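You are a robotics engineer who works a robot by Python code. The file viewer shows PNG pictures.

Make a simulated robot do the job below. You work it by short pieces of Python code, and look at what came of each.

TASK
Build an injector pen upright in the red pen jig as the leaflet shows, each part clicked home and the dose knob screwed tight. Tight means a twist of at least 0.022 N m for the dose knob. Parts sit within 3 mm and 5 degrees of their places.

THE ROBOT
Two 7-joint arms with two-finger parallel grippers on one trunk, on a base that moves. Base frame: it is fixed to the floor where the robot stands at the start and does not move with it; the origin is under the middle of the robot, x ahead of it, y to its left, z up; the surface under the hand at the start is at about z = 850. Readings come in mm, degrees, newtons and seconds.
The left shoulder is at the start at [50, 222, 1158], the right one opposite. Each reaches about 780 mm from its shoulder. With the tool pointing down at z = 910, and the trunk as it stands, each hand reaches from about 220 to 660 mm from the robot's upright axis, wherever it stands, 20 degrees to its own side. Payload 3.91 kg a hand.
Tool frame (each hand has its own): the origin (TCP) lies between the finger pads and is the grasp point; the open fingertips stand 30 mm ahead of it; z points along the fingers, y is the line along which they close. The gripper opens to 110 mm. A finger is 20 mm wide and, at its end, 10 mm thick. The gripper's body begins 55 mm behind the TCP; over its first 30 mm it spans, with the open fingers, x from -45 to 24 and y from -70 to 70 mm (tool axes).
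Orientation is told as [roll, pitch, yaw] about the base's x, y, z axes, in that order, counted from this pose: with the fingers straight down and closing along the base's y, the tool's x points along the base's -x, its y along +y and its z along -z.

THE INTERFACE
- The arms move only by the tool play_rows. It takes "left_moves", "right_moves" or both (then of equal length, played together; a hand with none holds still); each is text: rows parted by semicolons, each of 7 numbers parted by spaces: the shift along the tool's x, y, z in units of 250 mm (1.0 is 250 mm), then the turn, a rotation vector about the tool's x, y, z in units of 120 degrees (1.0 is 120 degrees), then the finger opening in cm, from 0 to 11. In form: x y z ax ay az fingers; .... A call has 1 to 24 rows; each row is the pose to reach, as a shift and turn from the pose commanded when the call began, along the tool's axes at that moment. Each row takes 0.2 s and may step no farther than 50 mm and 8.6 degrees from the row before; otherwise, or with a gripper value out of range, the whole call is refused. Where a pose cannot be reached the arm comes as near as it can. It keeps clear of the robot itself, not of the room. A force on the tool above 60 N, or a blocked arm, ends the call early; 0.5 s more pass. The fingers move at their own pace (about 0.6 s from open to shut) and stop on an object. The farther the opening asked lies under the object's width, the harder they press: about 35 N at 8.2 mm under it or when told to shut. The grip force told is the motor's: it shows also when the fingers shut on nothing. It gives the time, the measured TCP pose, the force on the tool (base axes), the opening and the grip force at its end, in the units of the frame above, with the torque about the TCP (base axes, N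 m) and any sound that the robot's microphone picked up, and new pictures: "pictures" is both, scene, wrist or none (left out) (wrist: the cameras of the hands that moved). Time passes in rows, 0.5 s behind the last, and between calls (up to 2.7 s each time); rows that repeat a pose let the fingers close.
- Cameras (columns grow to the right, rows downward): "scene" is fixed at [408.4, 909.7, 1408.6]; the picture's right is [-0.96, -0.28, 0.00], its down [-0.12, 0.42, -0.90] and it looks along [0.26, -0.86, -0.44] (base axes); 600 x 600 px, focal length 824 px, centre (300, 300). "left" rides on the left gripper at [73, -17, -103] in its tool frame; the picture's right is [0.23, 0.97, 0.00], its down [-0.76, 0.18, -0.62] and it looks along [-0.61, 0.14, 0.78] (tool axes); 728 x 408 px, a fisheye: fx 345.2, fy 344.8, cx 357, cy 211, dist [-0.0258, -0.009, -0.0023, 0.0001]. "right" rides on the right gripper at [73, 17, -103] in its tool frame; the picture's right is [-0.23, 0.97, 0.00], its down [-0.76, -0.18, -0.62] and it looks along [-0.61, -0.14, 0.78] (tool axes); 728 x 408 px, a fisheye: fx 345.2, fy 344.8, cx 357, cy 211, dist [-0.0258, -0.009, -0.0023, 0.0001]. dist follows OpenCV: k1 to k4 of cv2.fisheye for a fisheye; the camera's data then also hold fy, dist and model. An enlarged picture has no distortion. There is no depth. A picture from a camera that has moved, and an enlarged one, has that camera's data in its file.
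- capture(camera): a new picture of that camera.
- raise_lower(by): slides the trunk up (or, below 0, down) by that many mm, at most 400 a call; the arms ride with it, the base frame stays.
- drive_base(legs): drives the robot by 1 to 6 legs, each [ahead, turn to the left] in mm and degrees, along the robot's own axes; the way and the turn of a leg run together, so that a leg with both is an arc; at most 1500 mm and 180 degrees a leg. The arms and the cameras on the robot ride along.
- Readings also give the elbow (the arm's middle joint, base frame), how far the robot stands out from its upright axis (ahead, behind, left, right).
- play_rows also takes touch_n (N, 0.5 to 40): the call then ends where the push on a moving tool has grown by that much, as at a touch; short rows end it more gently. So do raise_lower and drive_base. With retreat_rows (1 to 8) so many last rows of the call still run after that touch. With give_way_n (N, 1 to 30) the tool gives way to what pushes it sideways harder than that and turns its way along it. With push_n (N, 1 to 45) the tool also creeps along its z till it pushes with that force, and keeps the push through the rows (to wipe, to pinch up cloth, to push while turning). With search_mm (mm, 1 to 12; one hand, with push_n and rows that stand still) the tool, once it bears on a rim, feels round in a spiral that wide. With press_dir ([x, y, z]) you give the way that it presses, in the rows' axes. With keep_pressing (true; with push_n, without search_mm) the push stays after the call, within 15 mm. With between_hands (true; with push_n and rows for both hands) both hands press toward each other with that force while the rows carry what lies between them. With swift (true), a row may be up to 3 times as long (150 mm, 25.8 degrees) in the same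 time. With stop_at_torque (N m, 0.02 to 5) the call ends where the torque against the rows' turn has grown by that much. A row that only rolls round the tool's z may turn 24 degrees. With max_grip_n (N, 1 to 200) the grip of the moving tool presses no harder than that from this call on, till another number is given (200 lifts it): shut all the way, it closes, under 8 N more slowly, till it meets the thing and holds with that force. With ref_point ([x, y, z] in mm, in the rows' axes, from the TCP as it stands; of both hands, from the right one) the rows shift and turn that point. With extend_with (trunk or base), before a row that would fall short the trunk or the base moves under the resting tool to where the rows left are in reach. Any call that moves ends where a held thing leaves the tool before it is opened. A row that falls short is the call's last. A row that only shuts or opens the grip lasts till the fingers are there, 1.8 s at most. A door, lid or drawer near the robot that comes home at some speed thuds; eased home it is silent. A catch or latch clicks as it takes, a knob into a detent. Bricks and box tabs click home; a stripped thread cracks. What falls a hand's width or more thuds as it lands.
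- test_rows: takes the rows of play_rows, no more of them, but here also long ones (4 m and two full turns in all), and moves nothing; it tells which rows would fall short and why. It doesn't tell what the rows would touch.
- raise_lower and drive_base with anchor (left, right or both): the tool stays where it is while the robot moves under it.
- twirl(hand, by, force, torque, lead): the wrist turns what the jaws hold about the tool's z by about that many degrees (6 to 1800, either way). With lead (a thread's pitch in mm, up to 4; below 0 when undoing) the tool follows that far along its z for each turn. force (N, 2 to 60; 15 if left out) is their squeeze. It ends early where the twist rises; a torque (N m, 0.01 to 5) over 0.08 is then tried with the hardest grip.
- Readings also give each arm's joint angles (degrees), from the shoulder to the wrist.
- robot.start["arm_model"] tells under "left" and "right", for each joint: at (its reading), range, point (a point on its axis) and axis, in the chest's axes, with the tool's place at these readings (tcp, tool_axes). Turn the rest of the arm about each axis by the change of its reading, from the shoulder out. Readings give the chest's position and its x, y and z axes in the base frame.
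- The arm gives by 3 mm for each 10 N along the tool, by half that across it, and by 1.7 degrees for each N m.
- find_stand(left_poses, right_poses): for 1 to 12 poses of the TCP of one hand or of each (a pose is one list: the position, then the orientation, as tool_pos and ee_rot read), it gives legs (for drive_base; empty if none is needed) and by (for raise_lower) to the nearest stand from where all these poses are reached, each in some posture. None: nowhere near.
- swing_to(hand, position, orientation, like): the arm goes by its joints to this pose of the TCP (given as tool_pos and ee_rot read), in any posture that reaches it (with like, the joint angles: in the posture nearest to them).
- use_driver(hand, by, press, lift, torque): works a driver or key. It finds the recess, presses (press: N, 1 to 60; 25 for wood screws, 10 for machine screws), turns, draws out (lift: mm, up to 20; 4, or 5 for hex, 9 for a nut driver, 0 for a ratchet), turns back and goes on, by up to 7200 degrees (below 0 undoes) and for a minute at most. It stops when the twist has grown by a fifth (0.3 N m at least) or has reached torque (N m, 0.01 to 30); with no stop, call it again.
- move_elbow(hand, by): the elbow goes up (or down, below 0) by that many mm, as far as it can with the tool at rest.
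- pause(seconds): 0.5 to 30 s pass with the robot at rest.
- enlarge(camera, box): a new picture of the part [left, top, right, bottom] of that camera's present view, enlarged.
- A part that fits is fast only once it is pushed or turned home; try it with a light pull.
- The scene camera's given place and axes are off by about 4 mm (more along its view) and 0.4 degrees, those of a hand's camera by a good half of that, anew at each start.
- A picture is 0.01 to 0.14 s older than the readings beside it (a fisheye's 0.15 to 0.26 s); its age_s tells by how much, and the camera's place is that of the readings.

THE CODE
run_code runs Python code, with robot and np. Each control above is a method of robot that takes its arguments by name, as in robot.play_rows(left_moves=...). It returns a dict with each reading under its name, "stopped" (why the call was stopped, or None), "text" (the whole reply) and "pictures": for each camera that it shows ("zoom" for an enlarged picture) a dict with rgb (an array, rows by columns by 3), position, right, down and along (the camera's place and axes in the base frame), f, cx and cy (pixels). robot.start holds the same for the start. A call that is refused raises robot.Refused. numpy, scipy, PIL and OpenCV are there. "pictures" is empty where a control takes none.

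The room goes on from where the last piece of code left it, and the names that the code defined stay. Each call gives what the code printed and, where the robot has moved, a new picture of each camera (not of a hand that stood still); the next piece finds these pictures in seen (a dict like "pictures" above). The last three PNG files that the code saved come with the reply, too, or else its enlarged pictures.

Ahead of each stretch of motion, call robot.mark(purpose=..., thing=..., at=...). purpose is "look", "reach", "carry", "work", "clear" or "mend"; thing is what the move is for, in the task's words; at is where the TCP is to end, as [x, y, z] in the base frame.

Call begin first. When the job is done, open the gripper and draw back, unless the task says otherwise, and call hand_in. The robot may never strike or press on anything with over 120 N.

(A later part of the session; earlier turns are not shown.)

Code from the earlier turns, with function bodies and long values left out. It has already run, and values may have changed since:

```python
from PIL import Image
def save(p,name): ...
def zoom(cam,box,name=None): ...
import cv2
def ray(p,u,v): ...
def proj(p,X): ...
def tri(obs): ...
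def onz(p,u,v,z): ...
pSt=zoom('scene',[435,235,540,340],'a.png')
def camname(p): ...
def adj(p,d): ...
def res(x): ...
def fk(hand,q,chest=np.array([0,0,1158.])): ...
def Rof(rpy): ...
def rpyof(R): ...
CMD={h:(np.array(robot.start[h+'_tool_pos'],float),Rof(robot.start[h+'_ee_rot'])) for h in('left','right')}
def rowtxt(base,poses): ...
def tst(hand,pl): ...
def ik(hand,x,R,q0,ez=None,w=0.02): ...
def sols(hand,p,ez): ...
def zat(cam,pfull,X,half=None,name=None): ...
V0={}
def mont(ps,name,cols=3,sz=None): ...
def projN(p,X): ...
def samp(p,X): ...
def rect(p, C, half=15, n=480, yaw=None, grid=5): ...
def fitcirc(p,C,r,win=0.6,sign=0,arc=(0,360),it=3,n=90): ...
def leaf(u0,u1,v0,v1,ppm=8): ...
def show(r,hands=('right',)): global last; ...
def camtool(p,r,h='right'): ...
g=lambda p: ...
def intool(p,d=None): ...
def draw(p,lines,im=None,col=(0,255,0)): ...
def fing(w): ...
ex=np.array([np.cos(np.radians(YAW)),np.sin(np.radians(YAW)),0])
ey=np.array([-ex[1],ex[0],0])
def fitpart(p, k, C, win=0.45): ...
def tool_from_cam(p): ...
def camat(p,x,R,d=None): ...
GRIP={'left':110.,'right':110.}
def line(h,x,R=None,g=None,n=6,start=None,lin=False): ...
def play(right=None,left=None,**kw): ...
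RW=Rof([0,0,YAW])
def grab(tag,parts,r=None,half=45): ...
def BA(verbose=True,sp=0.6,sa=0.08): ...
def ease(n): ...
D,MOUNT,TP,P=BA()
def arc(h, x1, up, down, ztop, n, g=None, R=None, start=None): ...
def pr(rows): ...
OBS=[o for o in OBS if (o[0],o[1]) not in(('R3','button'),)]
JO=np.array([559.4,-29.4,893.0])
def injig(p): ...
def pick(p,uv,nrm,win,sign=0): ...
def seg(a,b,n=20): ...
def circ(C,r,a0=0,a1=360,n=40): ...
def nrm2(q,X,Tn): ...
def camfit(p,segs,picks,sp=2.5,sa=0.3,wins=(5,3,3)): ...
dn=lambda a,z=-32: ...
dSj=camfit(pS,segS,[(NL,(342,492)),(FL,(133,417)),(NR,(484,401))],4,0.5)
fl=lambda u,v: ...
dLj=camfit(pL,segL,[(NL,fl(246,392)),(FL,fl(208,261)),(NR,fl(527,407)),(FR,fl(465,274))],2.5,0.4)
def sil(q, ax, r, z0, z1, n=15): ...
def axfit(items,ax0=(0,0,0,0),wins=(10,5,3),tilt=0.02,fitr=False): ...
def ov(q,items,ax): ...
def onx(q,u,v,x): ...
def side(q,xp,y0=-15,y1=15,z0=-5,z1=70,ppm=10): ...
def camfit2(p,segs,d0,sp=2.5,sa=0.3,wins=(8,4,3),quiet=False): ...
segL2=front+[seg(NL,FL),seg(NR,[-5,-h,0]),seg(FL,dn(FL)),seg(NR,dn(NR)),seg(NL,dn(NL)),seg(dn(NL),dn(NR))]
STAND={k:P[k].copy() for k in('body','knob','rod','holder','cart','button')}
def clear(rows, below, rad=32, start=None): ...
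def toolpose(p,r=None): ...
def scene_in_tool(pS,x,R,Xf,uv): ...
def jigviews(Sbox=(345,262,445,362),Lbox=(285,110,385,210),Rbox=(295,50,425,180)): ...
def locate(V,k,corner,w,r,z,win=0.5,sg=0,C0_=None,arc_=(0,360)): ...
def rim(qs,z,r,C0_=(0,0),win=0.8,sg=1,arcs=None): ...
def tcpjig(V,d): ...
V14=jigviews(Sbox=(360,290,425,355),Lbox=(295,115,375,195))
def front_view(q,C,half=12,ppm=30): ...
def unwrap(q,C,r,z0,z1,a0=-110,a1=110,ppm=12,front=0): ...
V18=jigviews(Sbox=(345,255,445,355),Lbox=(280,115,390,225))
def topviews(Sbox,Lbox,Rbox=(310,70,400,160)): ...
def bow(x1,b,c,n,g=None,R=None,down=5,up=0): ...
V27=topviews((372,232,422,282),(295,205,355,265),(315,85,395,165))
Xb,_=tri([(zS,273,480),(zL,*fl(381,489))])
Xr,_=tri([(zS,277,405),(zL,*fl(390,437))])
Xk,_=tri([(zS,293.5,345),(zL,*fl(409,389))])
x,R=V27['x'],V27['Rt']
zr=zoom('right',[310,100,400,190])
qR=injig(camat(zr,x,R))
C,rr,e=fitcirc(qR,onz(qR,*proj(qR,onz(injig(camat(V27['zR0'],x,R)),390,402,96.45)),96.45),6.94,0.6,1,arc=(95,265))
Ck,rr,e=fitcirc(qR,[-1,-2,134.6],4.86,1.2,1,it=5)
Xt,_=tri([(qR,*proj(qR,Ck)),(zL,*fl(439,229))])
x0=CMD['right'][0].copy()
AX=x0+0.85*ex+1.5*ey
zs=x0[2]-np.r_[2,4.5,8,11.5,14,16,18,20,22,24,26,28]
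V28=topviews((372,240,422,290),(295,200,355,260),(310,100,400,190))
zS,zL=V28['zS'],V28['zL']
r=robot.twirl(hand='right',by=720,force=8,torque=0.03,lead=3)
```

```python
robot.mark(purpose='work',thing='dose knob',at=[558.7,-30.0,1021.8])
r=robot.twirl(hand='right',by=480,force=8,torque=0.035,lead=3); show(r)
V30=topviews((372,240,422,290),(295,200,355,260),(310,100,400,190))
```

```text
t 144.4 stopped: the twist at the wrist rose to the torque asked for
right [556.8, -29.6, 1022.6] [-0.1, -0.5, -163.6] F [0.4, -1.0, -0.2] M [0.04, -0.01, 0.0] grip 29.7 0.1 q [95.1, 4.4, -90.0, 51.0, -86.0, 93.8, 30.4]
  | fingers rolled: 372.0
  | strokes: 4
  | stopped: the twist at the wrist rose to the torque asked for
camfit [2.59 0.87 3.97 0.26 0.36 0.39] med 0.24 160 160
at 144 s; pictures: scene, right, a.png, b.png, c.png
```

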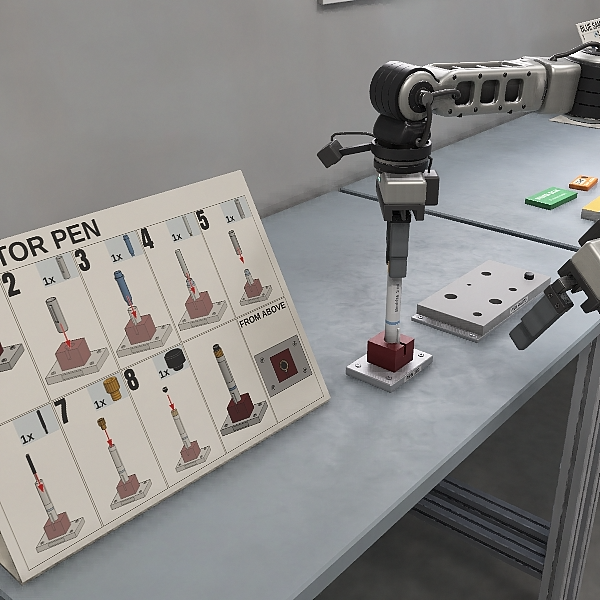

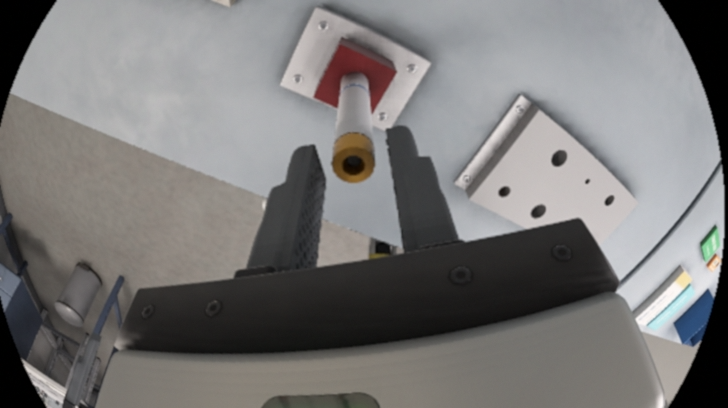

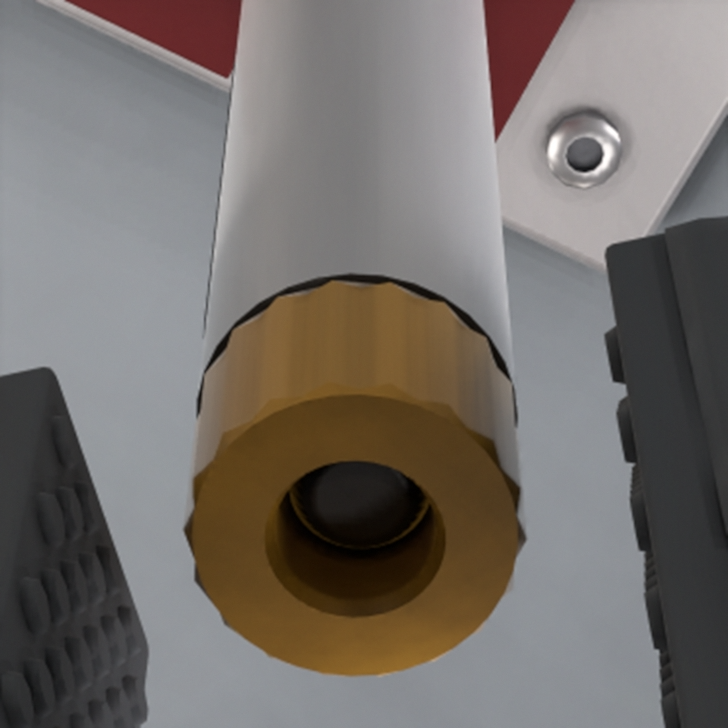

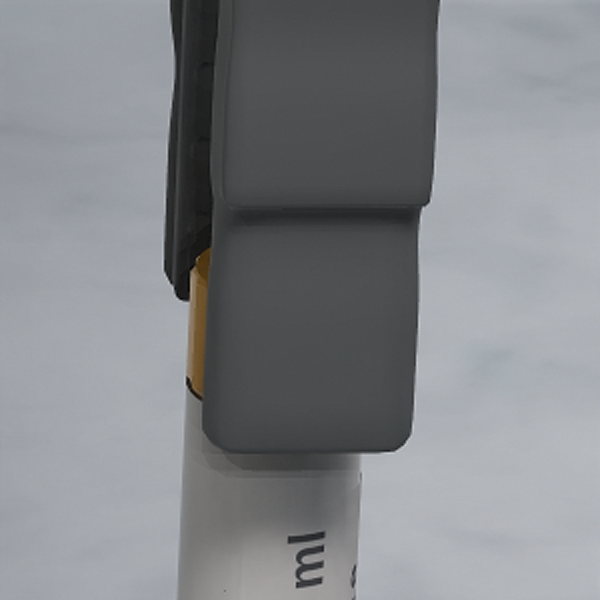

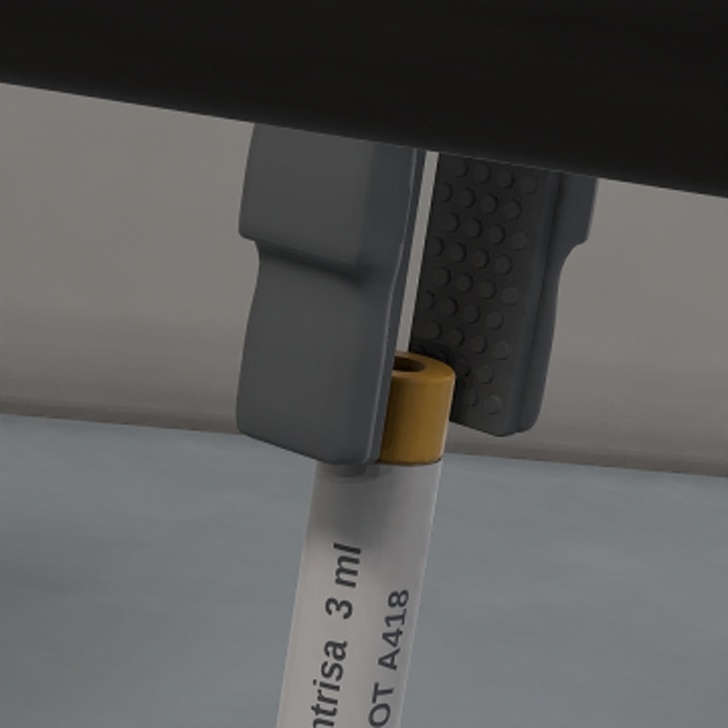

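```python
CMD['right']=(np.array([557.2,-29.3,1022.3]),Rof([0,0,-163.5])); GRIP['right']=29.7
STAND['pen']=np.array([559,-29,1003.])
k=P['button']; x0=CMD['right'][0]
n=21
rows=bow([k[0]-1.2,k[1]+1.0,915.5],[x0[0],x0[1],1085],[k[0],k[1],1060],n,g=26,down=6,up=18)
tt=np.arange(1,n+1)/n; w_=np.minimum(np.minimum(np.arange(1,n+1)/2.5,1),np.clip((n-1-np.arange(n))/3,0,1)); cs=np.cumsum(w_)/w_.sum()
rows=[(x,Rof([0,0,-163.5+140*c_]),g_) for (x,_,g_),c_ in zip(rows,cs)]
print(np.diff(np.r_[0,cs*140]).round(1)); clear(rows,30,rad=30); pr(rows[:8])
print(robot.test_rows(right_moves=rowtxt(CMD['right'],rows))['text'])
```

```text
[3.1 6.2 7.7 7.7 7.7 7.7 7.7 7.7 7.7 7.7 7.7 7.7 7.7 7.7 7.7 7.7 7.7 7.7
 5.1 2.6 0. ]
clear {'button': 7.2, 'pen': -10.7} max step 39.2
[[ 557.2  -29.3 1024.7   29.7]
 [ 557.2  -29.3 1031.9   29.5]
 [ 556.9  -29.9 1043.7   29.4]
 [ 549.2  -44.1 1054.4   29.1]
 [ 536.4  -68.1 1059.4   28.8]
 [ 520.9  -96.8 1060.5   28.4]
 [ 503.8 -128.6 1058.5   28. ]
 [ 485.8 -162.1 1053.5   27.5]]
every row is in reach
at 144 s; pictures: scene
```

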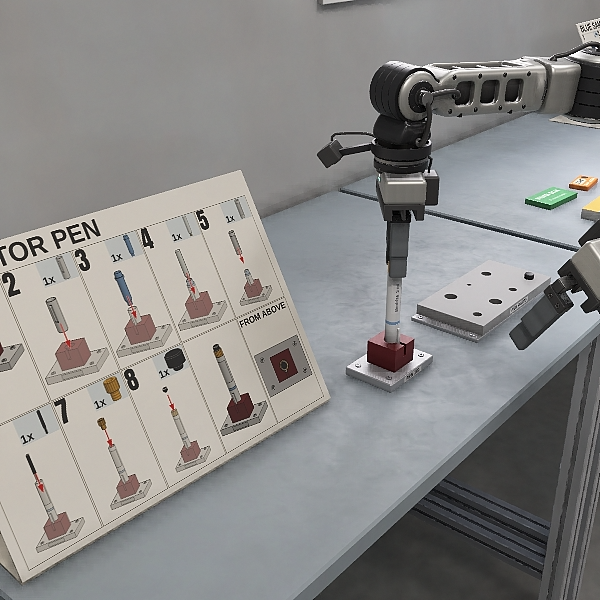

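```python
robot.mark(purpose='reach',thing='black button',at=[393.8,-330.9,902])
r=play(right=rows)
V31={'S':zoom('scene',[498,238,558,298],'b.png'),'R':zoom('right',[305,95,405,195],'a.png')}
V31['J']=zoom('scene',[345,250,445,350],'c.png')
```

```text
t 148.8 stopped: None
right [391.9, -330.2, 916.4] [-0.3, 0.4, -23.6] F [0.2, 0.0, 0.1] M [-0.03, 0.0, 0.01] grip 26.8 0.1 q [82.0, 71.3, -92.4, 110.9, -95.8, 82.0, -116.3]
  | right joints allow a turn about the tool's z of: [280.0, -50.0]
at 149 s; pictures: scene, right, b.png, a.png, c.png
```

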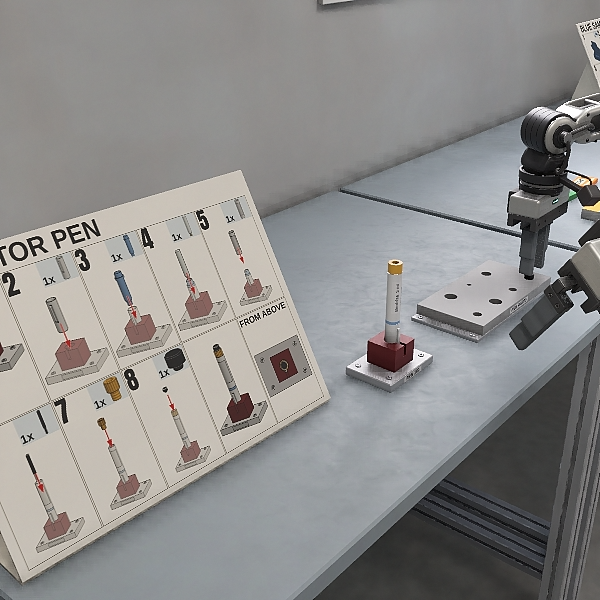

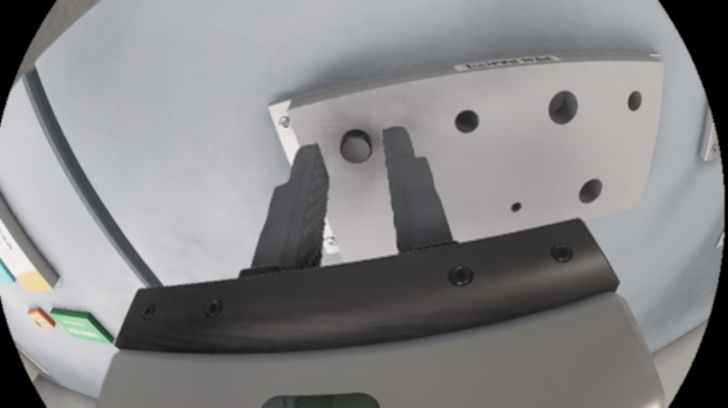

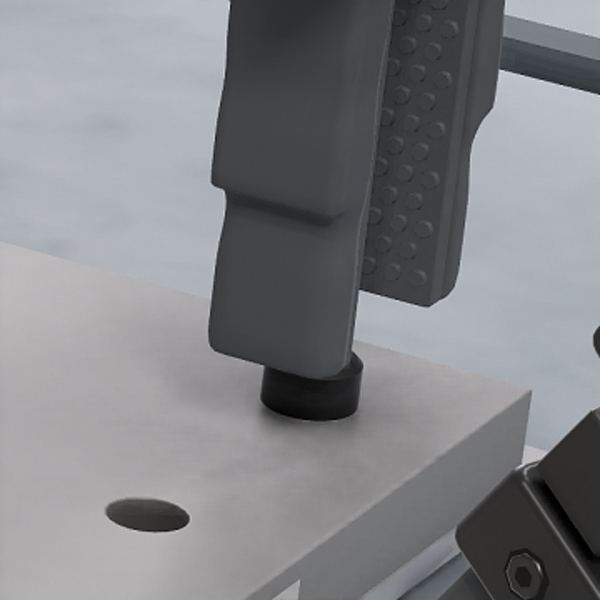

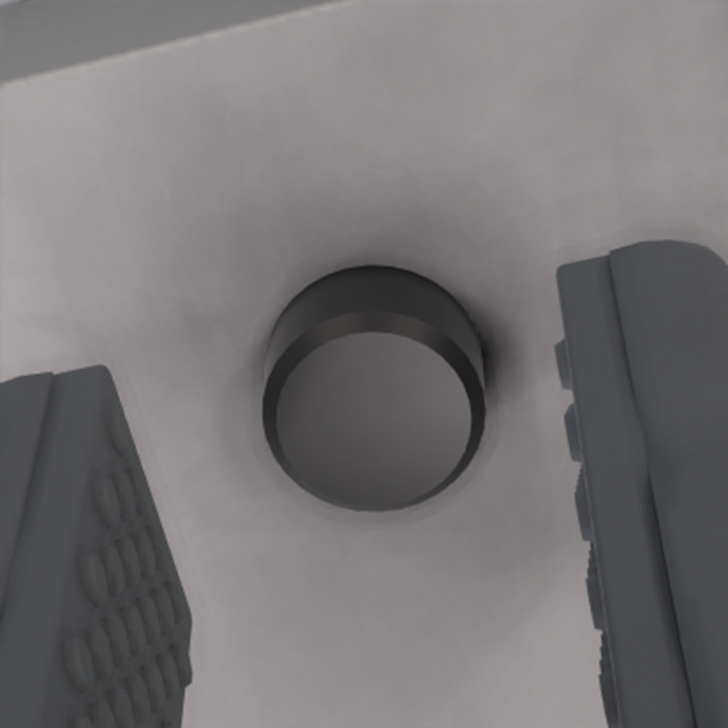

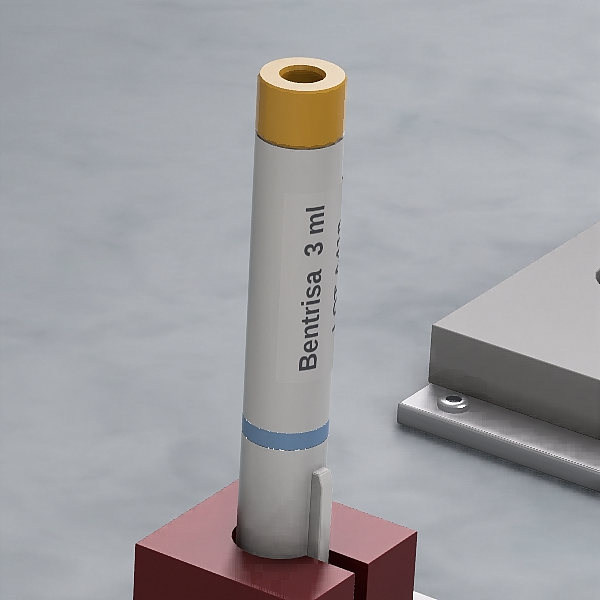

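```python
o,d=ray(pSt,539,220); OBS.append(('S','button',V0['S','button'],proj(V0['S','button'],o+d*1300)))
pt=intool(V31['R']); c=onz(pt,374,419,37); print(c)
X=locate(V31,'button',(429,307),26.8,6.5,37,0.4,-1,c,(-100,100))
```

```text
[-1.34900645  0.2725548  37.        ]
ray fit [-1.51  0.22 37.  ] 6.427 0.011 -> z by size 38.6
shift [ 0.76 -0.61 -0.65]
tri [-1.66  0.3  36.66] [0.3, 0.3]  by map [-3.22 -0.81 38.25]
at 149 s; pictures: a.png
```

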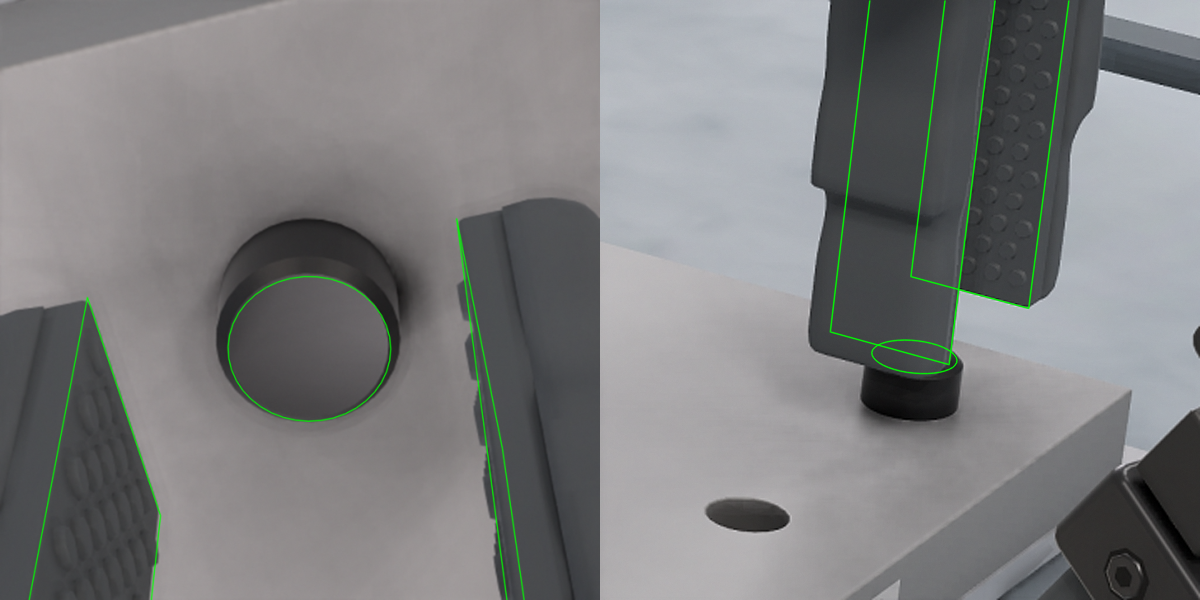

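```python
CMD['right']=(CMD['right'][0],Rof([-0.2,0.3,-23.55]))
tg=CMD['right'][0]+RW@np.array([-1.3,0.2,13.2]); print(tg)
rows=line('right',tg,RW,23,n=4); rows.append((tg,RW,7.5))
robot.mark(purpose='reach',thing='black button',at=[float(a) for a in tg])
r=play(right=rows)
V32={'S':zoom('scene',[498,238,558,298],'b.png'),'R':zoom('right',[305,100,405,200],'a.png')}
pt=intool(V32['R'])
for z in(23.5,24.5): print(fitcirc(pt,[0,0,z],6.45,0.8,-1,arc=(-70,70)))
```

```text
[ 395.03811138 -331.23013025  902.3       ]
t 150.5 stopped: None
right [392.5, -330.8, 903.3] [0.1, 0.1, -23.6] F [-0.5, -0.1, -0.2] M [-0.04, 0.0, 0.01] grip 13.9 21.9 q [80.4, 71.2, -93.0, 110.3, -97.1, 79.8, -116.5]
  | right joints allow a turn about the tool's z of: [290.0, -50.0]
(array([-0.65374885, -0.12278629, 23.5       ]), np.float64(6.816291790434244), np.float64(0.11453786094405835))
(array([ 0.96327812, -1.1715215 , 24.5       ]), np.float64(6.101377981246893), np.float64(0.21002632477031852))
at 151 s; pictures: scene, right, b.png, a.png
```

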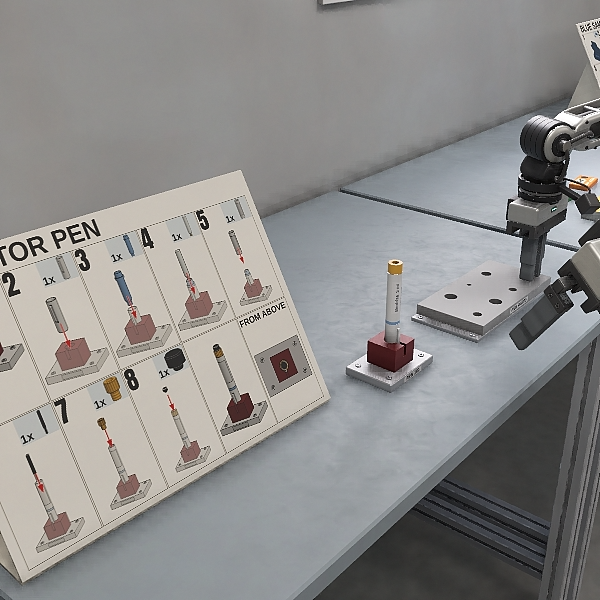

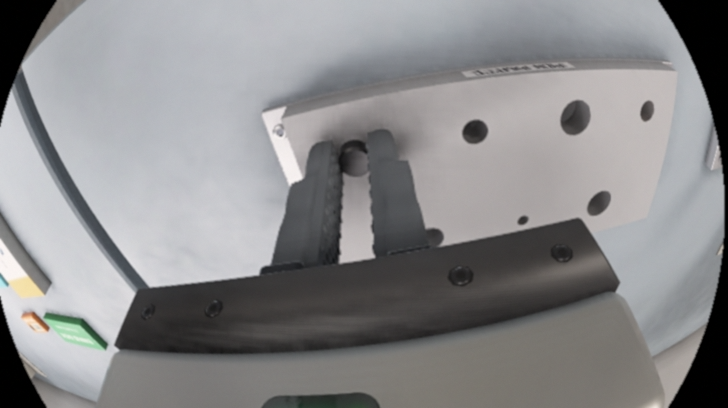

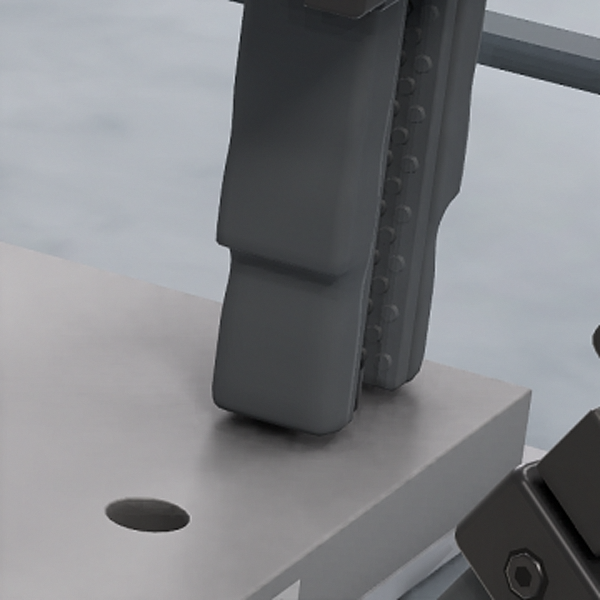

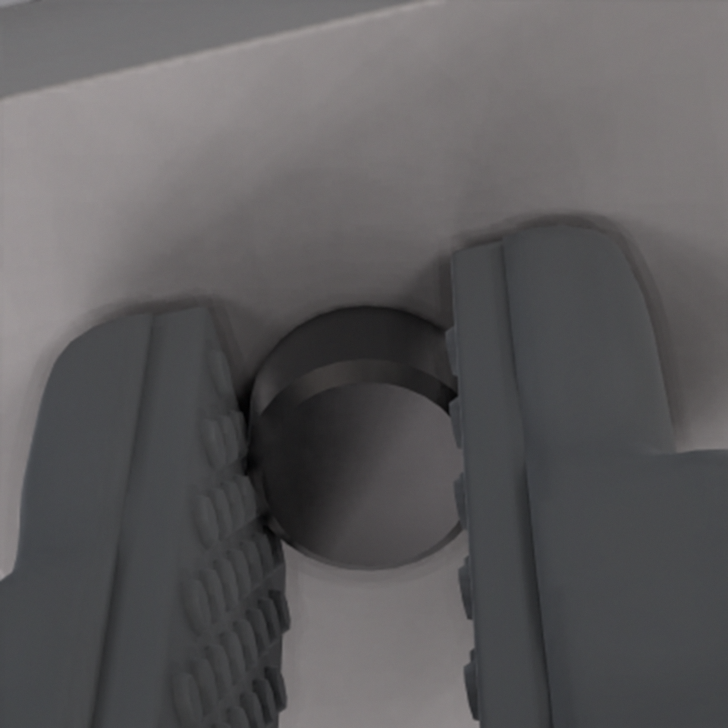

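```python
CMD['right']=(CMD['right'][0]+[-1.8,0.4,0.9],RW)
STAND.pop('button'); x0=CMD['right'][0]
rows=bow([557.6,-29.8,1043.5],[x0[0],x0[1],1020],[548,-47,1092],17,down=3,up=12); clear(rows,36,rad=15)
robot.mark(purpose='carry',thing='black button',at=[557.6,-29.8,1034.5])
r=play(right=rows)
V33=topviews((372,232,422,282),(295,205,355,265),(310,100,400,190))
```

```text
clear {'pen': 4.5} max step 44.5
t 154.2 stopped: None
right [557.7, -31.0, 1043.3] [0.1, 0.1, -23.6] F [-0.6, 1.2, 0.6] M [0.02, -0.05, 0.0] grip 13.9 22.4 q [94.8, 4.1, -85.5, 50.4, -89.3, 96.8, -109.9]
  | right joints allow a turn about the tool's z of: [280.0, -60.0]
camfit [2.74 0.8  4.32 0.27 0.4  0.38] med 0.24 160 160
at 154 s; pictures: scene, right, a.png, b.png, c.png
```

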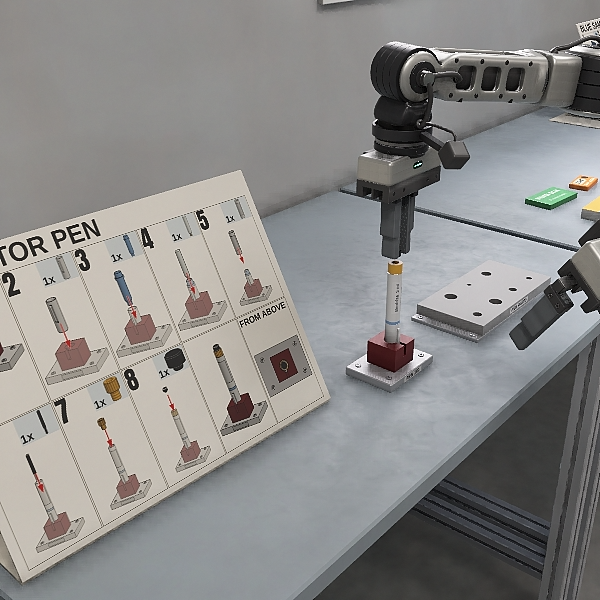

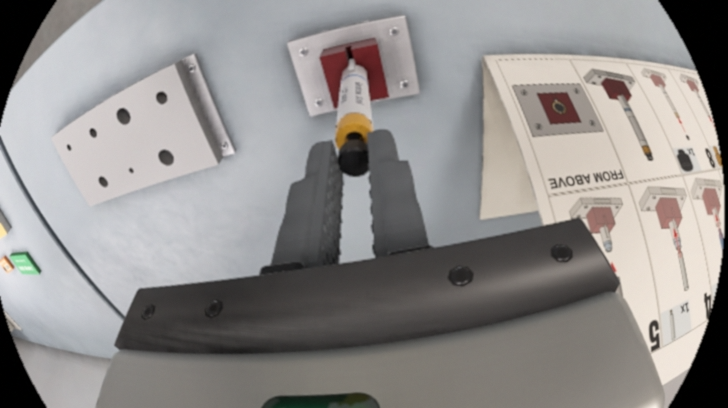

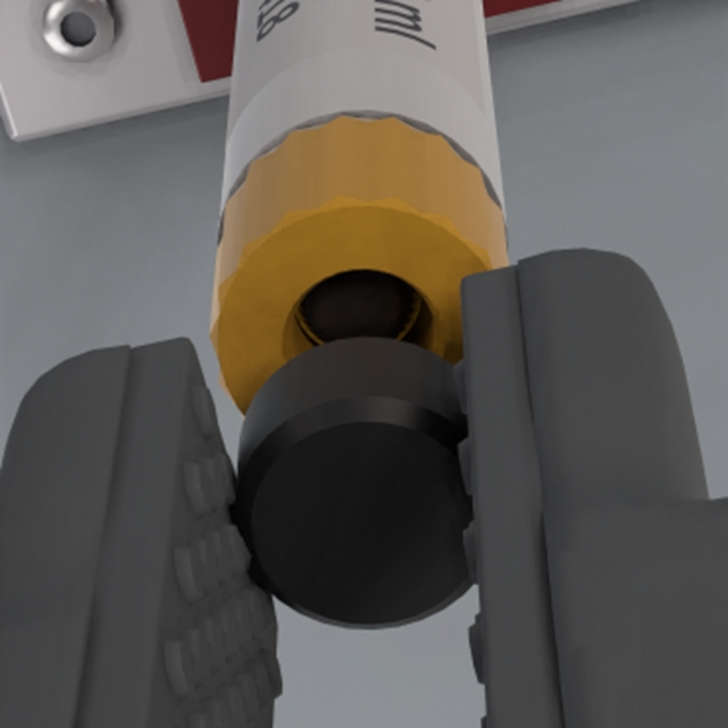

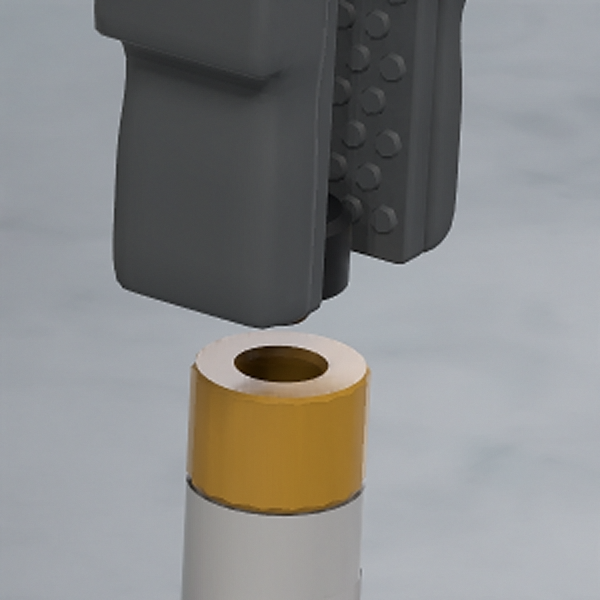

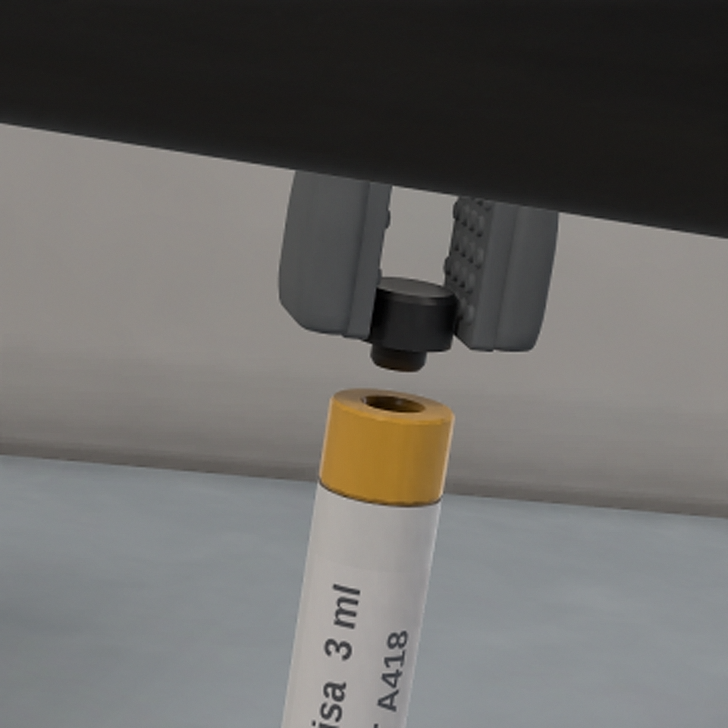

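```python
zS,zL=V33['zS'],V33['zL']
Xk,_=tri([(zS,281,364),(zL,*fl(393,404))]); print('knob',Xk.round(2),_)
x,R=V33['x'],V33['Rt']; qR=injig(camat(V33['zR0'],x,R)); C,rr,e=fitcirc(qR,onz(qR,357,338,Xk[2]),4.86,0.6,1,arc=(100,260)); print(C,rr,e)
qR['position']=qR['position']+(Xk-C)
print('button top',tri([(qR,366,524),(zL,*fl(413,286))]))
ims=[front_view(q,[Xk[0],Xk[1],113],15,22) for q in(zS,zL)]
for im in ims:
    for d_ in(-7.5,0,7.5): u=int(330+d_*22); cv2.line(im,(u,0),(u,659),(0,255,0),1)
mont([np.clip((im/255.)**0.6*255,0,255).astype(np.uint8) for im in ims],'a.png',2)
```

```text
knob [-2.6000e-01 -5.0000e-02  1.0965e+02] [0.14, 0.14]
[ -2.00717544  -0.61517802 109.65195943] 4.656807729868371 0.031836071437880004
button top (array([  1.61894884,  -0.48572097, 127.31127573]), [0.28, 0.28])
at 154 s; pictures: a.png
```

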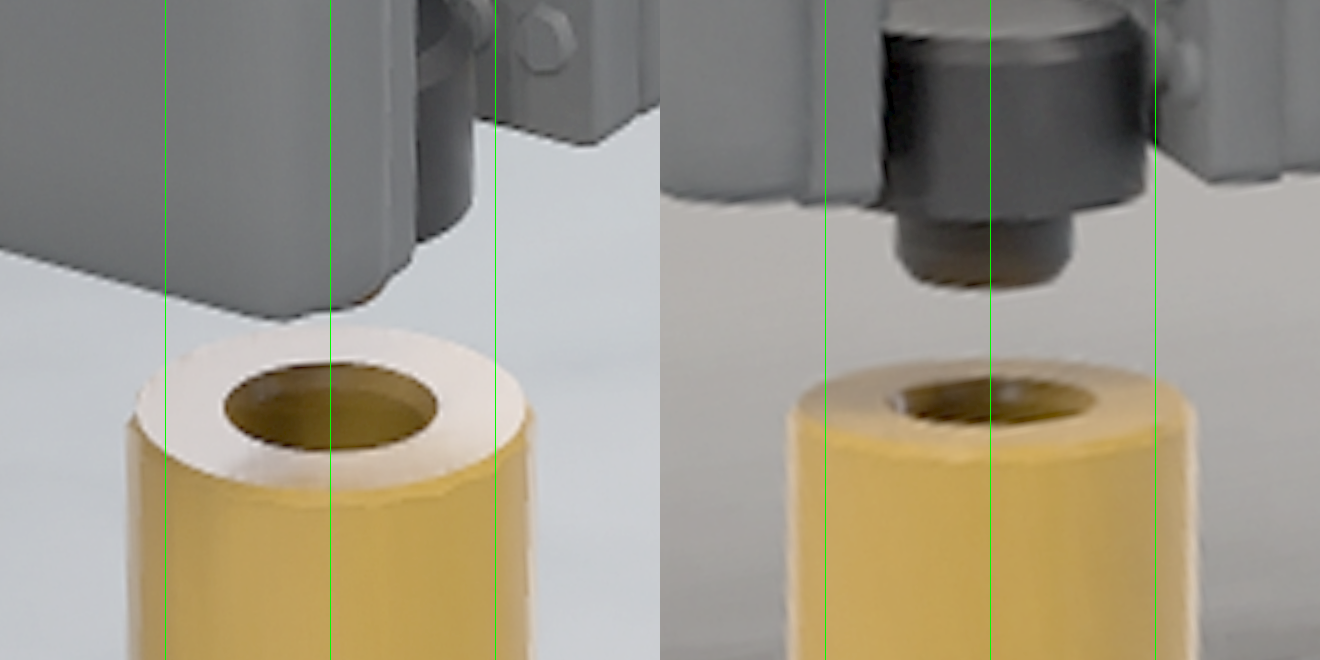

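```python
x0=CMD['right'][0].copy(); AX=x0-1.0*ex
zs=x0[2]-np.array([1.5,3.5,5.5,7.5,9.5,11.5,13.5,15.5,17.5,19.5,21])
robot.mark(purpose='work',thing='black button',at=[float(AX[0]),float(AX[1]),1033.8])
r=play(right=[(np.r_[AX[:2],z],RW,7.5) for z in zs],touch_n=18)
if r['stopped']: CMD['right']=(np.r_[AX[:2],r['right_tool_pos'][2]-0.6*r['right_force'][2]],RW)
V34=topviews((372,232,422,282),(295,205,355,265),(310,100,400,190))
```

```text
t 156.7 stopped: None
right [557.6, -28.8, 1032.1] [0.5, -0.4, -23.6] F [-1.0, -0.4, 16.5] M [-0.02, -0.03, 0.0] grip 13.9 22.2 q [93.7, 4.7, -85.9, 51.5, -89.9, 95.3, -109.5]
  | right joints allow a turn about the tool's z of: [280.0, -60.0]
  | heard: snap
camfit [1.9  0.6  3.61 0.26 0.51 0.44] med 0.24 160 160
at 157 s; pictures: scene, right, a.png, b.png, c.png
```

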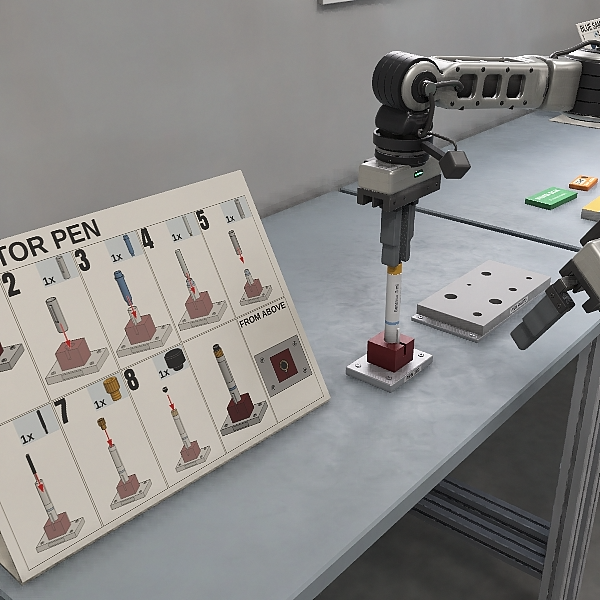

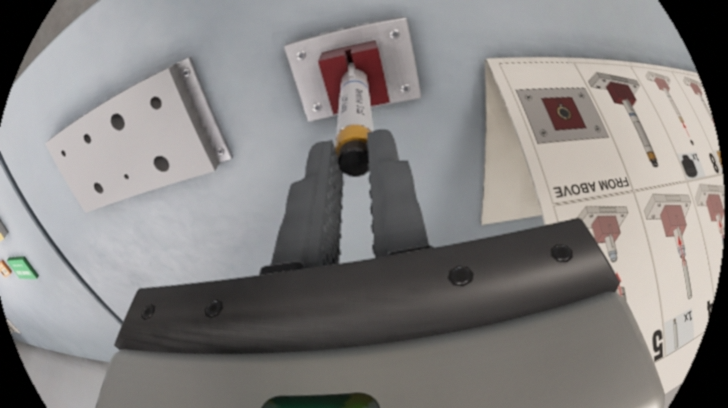

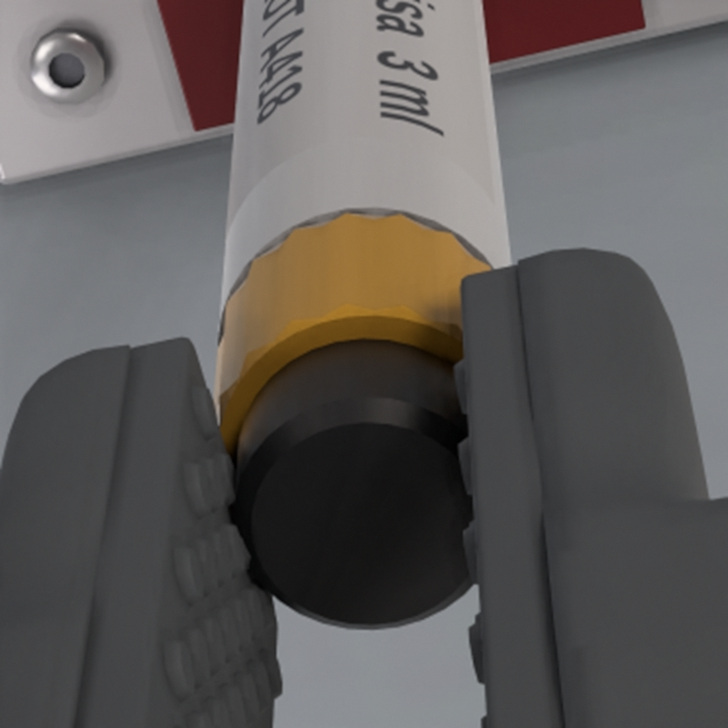

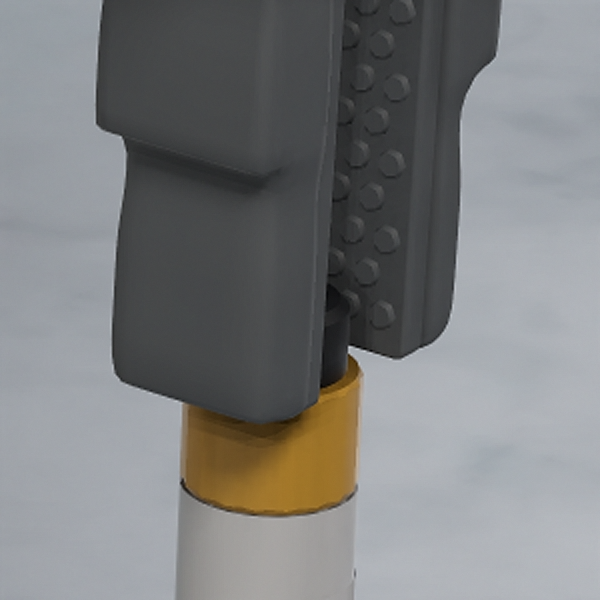

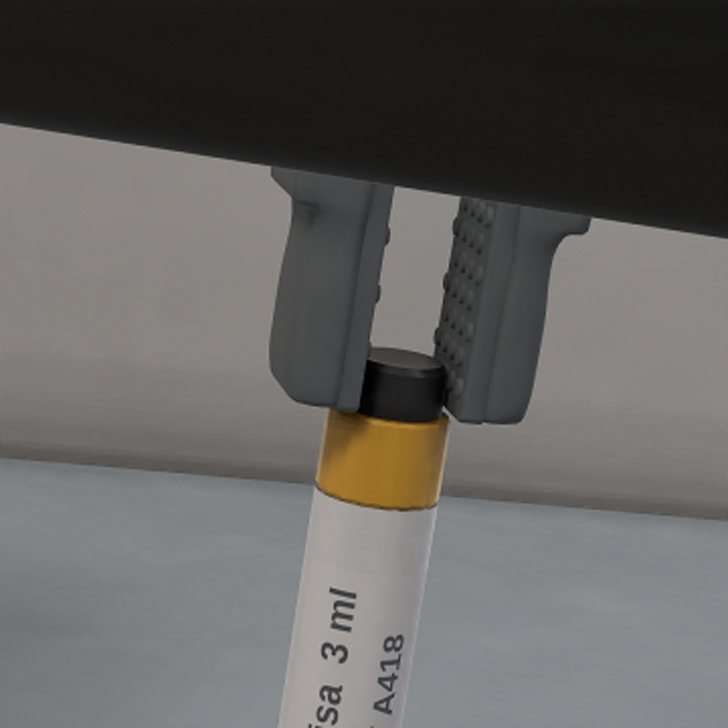

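```python
x0=np.r_[AX[:2],1032.0]
robot.mark(purpose='clear',thing='black button',at=[470,-170,1110])
pre=[(np.r_[AX[:2],1029.5],RW,7.5),(x0,RW,7.5),(x0,RW,30)]
sv=CMD['right'],GRIP['right']; CMD['right']=(x0,RW); GRIP['right']=30
rows=bow([470,-170,1110],[x0[0],x0[1],1095],[510,-105,1110],10,g=60,down=0,up=16)
CMD['right'],GRIP['right']=sv
r=play(right=pre+rows)
V35={'S':zoom('scene',[335,245,455,395],'a.png'),'L':zoom('left',[265,100,405,245])}
Image.fromarray(V35['L']['rgb'][::-1,::-1]).save('b.png')
zS=adj(injig(zoom('scene',[360,245,430,315])),dSj); zS2=adj(injig(zoom('scene',[360,295,430,365])),dSj)
qL=adj(injig(V35['L']),camfit2(injig(V35['L']),segL2,dLj,2.5,.4))
ax=axfit([(zS,9.25,60,93),(qL,9.25,35,93)],(0,0,0,0),wins=(8,5,3),fitr=True); print('top offset',(ax[:2]+117*ax[2:4]).round(2))
c=lambda z,r_,a0,a1:circ([ax[0]+ax[2]*z,ax[1]+ax[3]*z,z],r_,a0,a1)[0]
LV=lambda a0,a1:[c(26.2,9.25,a0,a1),c(30.3,9.25,a0,a1),c(96.4,9.25,a0,a1),c(109.4,8.8,a0,a1),c(117.4,6.5,0,360)]
mont([draw(zS,LV(40,120)),draw(zS2,LV(40,120)),rect(qL,[0,0,0],half=25,n=600)],'c.png',3,600)
```

```text
t 159.9 stopped: None
right [470.0, -171.7, 1108.6] [-0.1, 0.0, -23.7] F [0.4, 0.0, 0.3] M [0.03, -0.03, 0.03] grip 60.0 0.0 q [102.8, 37.4, -84.0, 90.1, -79.5, 103.6, -101.9]
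  | right joints allow a turn about the tool's z of: [280.0, -70.0]
camfit [3.85 0.1  3.58 0.15 0.39 0.34] med 0.22 160 160
axis xy [-0.59 -0.35] tilt deg [ 0.22 -0.13] dr 0.1 res [0.25, 0.21] [30, 30]
top offset [-0.14 -0.62]
at 160 s; pictures: scene, right, a.png, b.png, c.png
```

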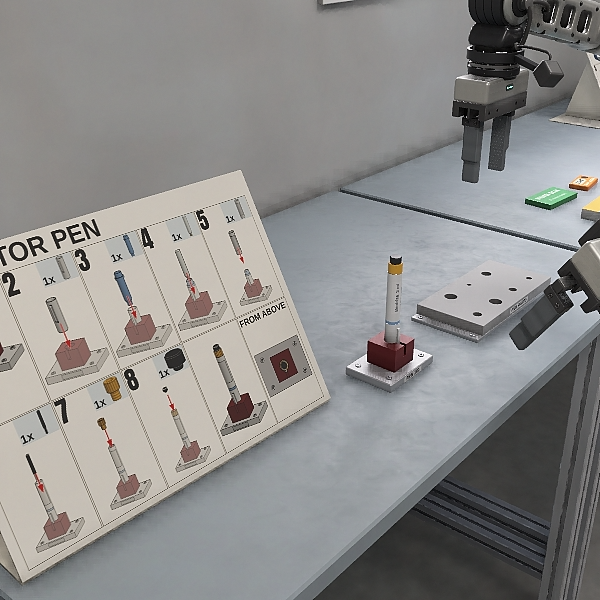

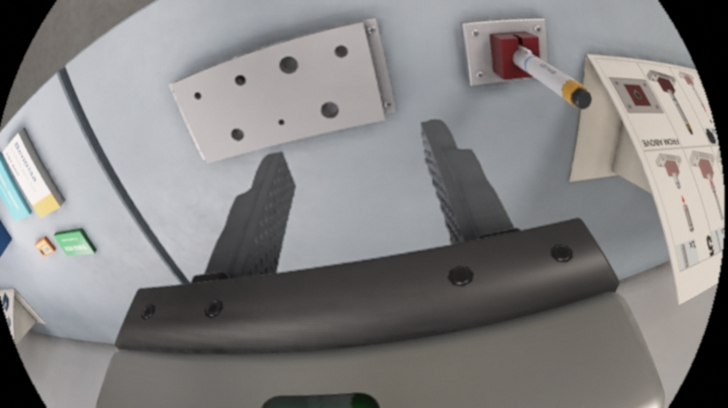

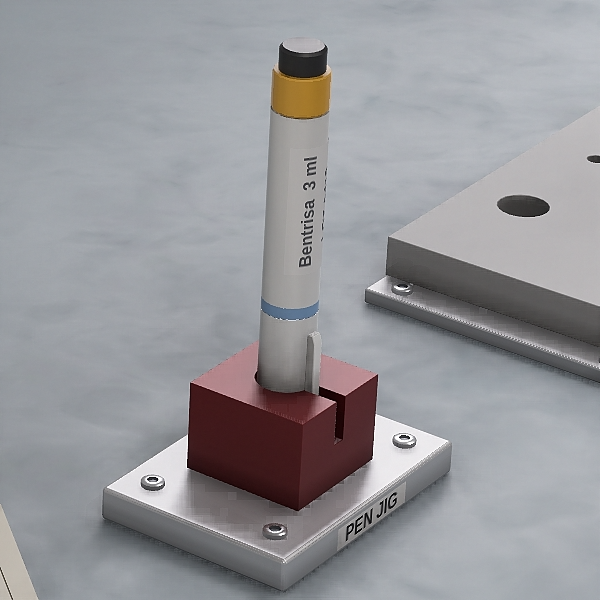

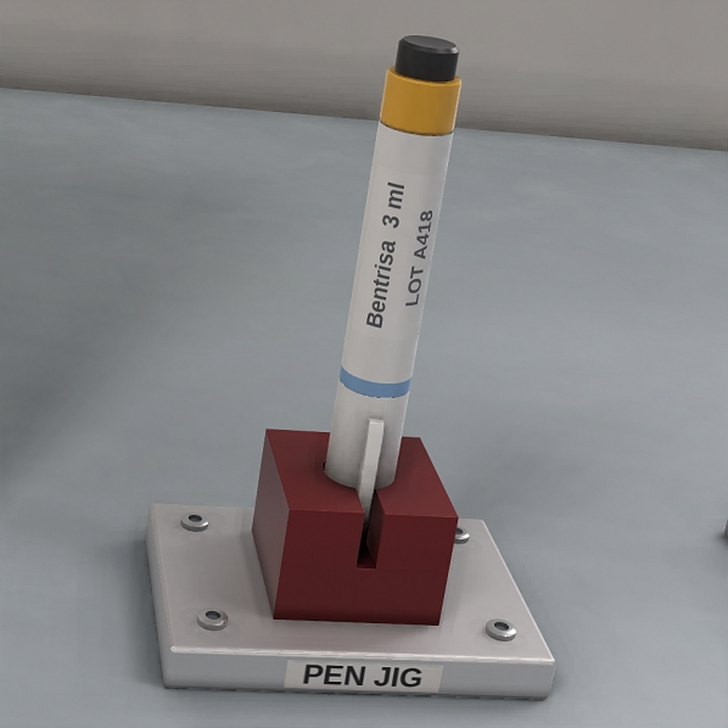

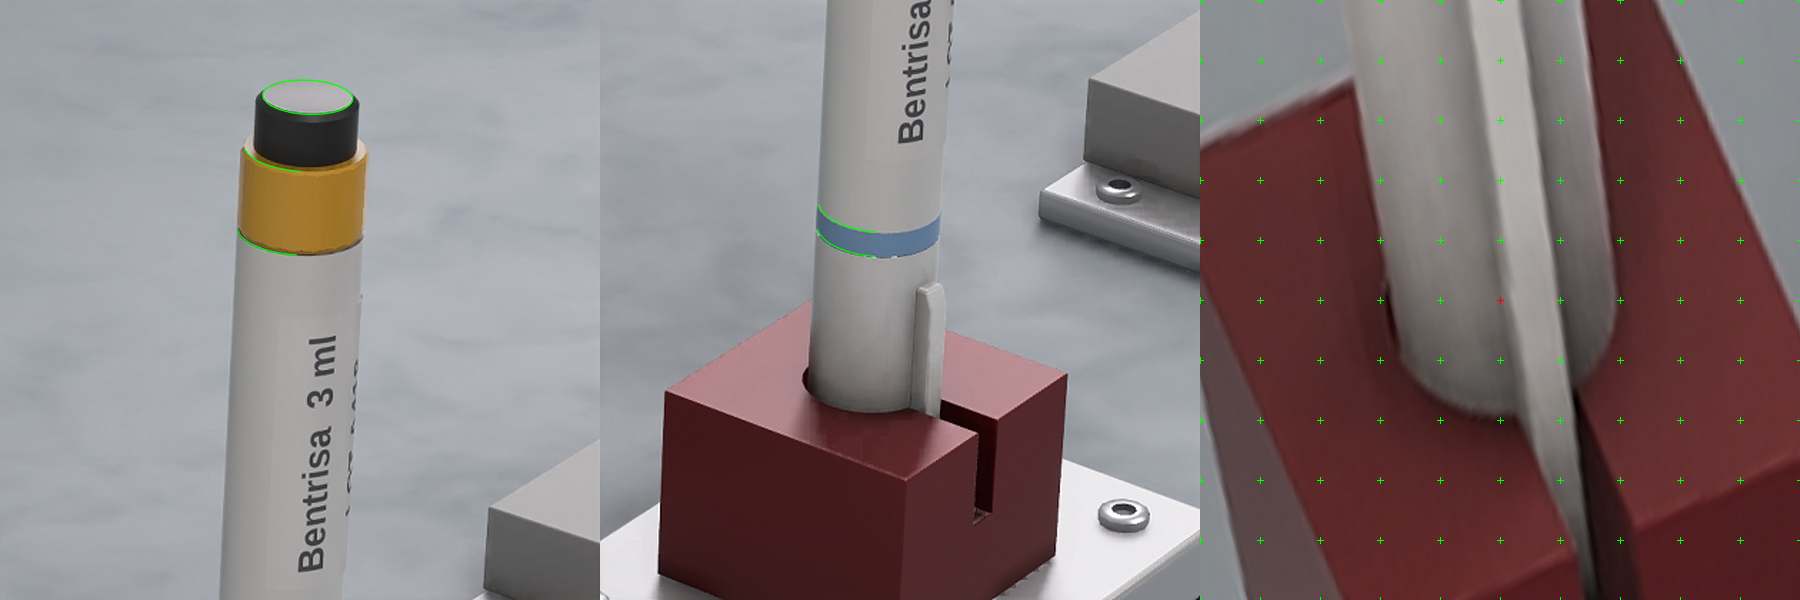

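```python
dl=camfit2(injig(V35['L']),segL2,dLj,2.5,.4,quiet=True); zL=adj(injig(zoom('left',[300,125,360,185])),dl)
zS3=adj(injig(zoom('scene',[367,305,417,355])),dSj)
a_now=axfit([(zS3,9.25,26.5,45),(zL,9.25,26.5,45)],ax[:4],wins=(8,5,3),fitr=True,tilt=0.004); print(a_now[:2]+15*a_now[2:4])
def clipview(q,xp):
    im=side(q,xp,-12,12,-2,32,ppm=24); lo,hi=np.percentile(im,[25,99.5]); return ((im.astype(float)-lo)/(hi-lo)).clip(0,1).__pow__(1.5).__mul__(255).astype(np.uint8)
Image.fromarray(np.hstack([clipview(zL,-11.9),clipview(V14['qL'],-11.4),clipview(V18['qL'],-11.4)])).save('a.png')
mont([front_view(zS3,[0,0,14],16,20),front_view(V14['qS'],[0,0,14],16,20)],'b.png',2)
full=robot.capture(camera='right')['pictures']['right']; x,R=tool_from_cam(full)
p=zat('right',camat(full,x,R),JO+[0,0,12],30,'c.png')
```

```text
axis xy [-0.11 -0.5 ] tilt deg [-0.09 -0.08] dr 0.02 res [0.51, 0.77] [30, 30]
[-0.13912093 -0.51923634]
at 160 s; pictures: a.png, b.png, c.png
```

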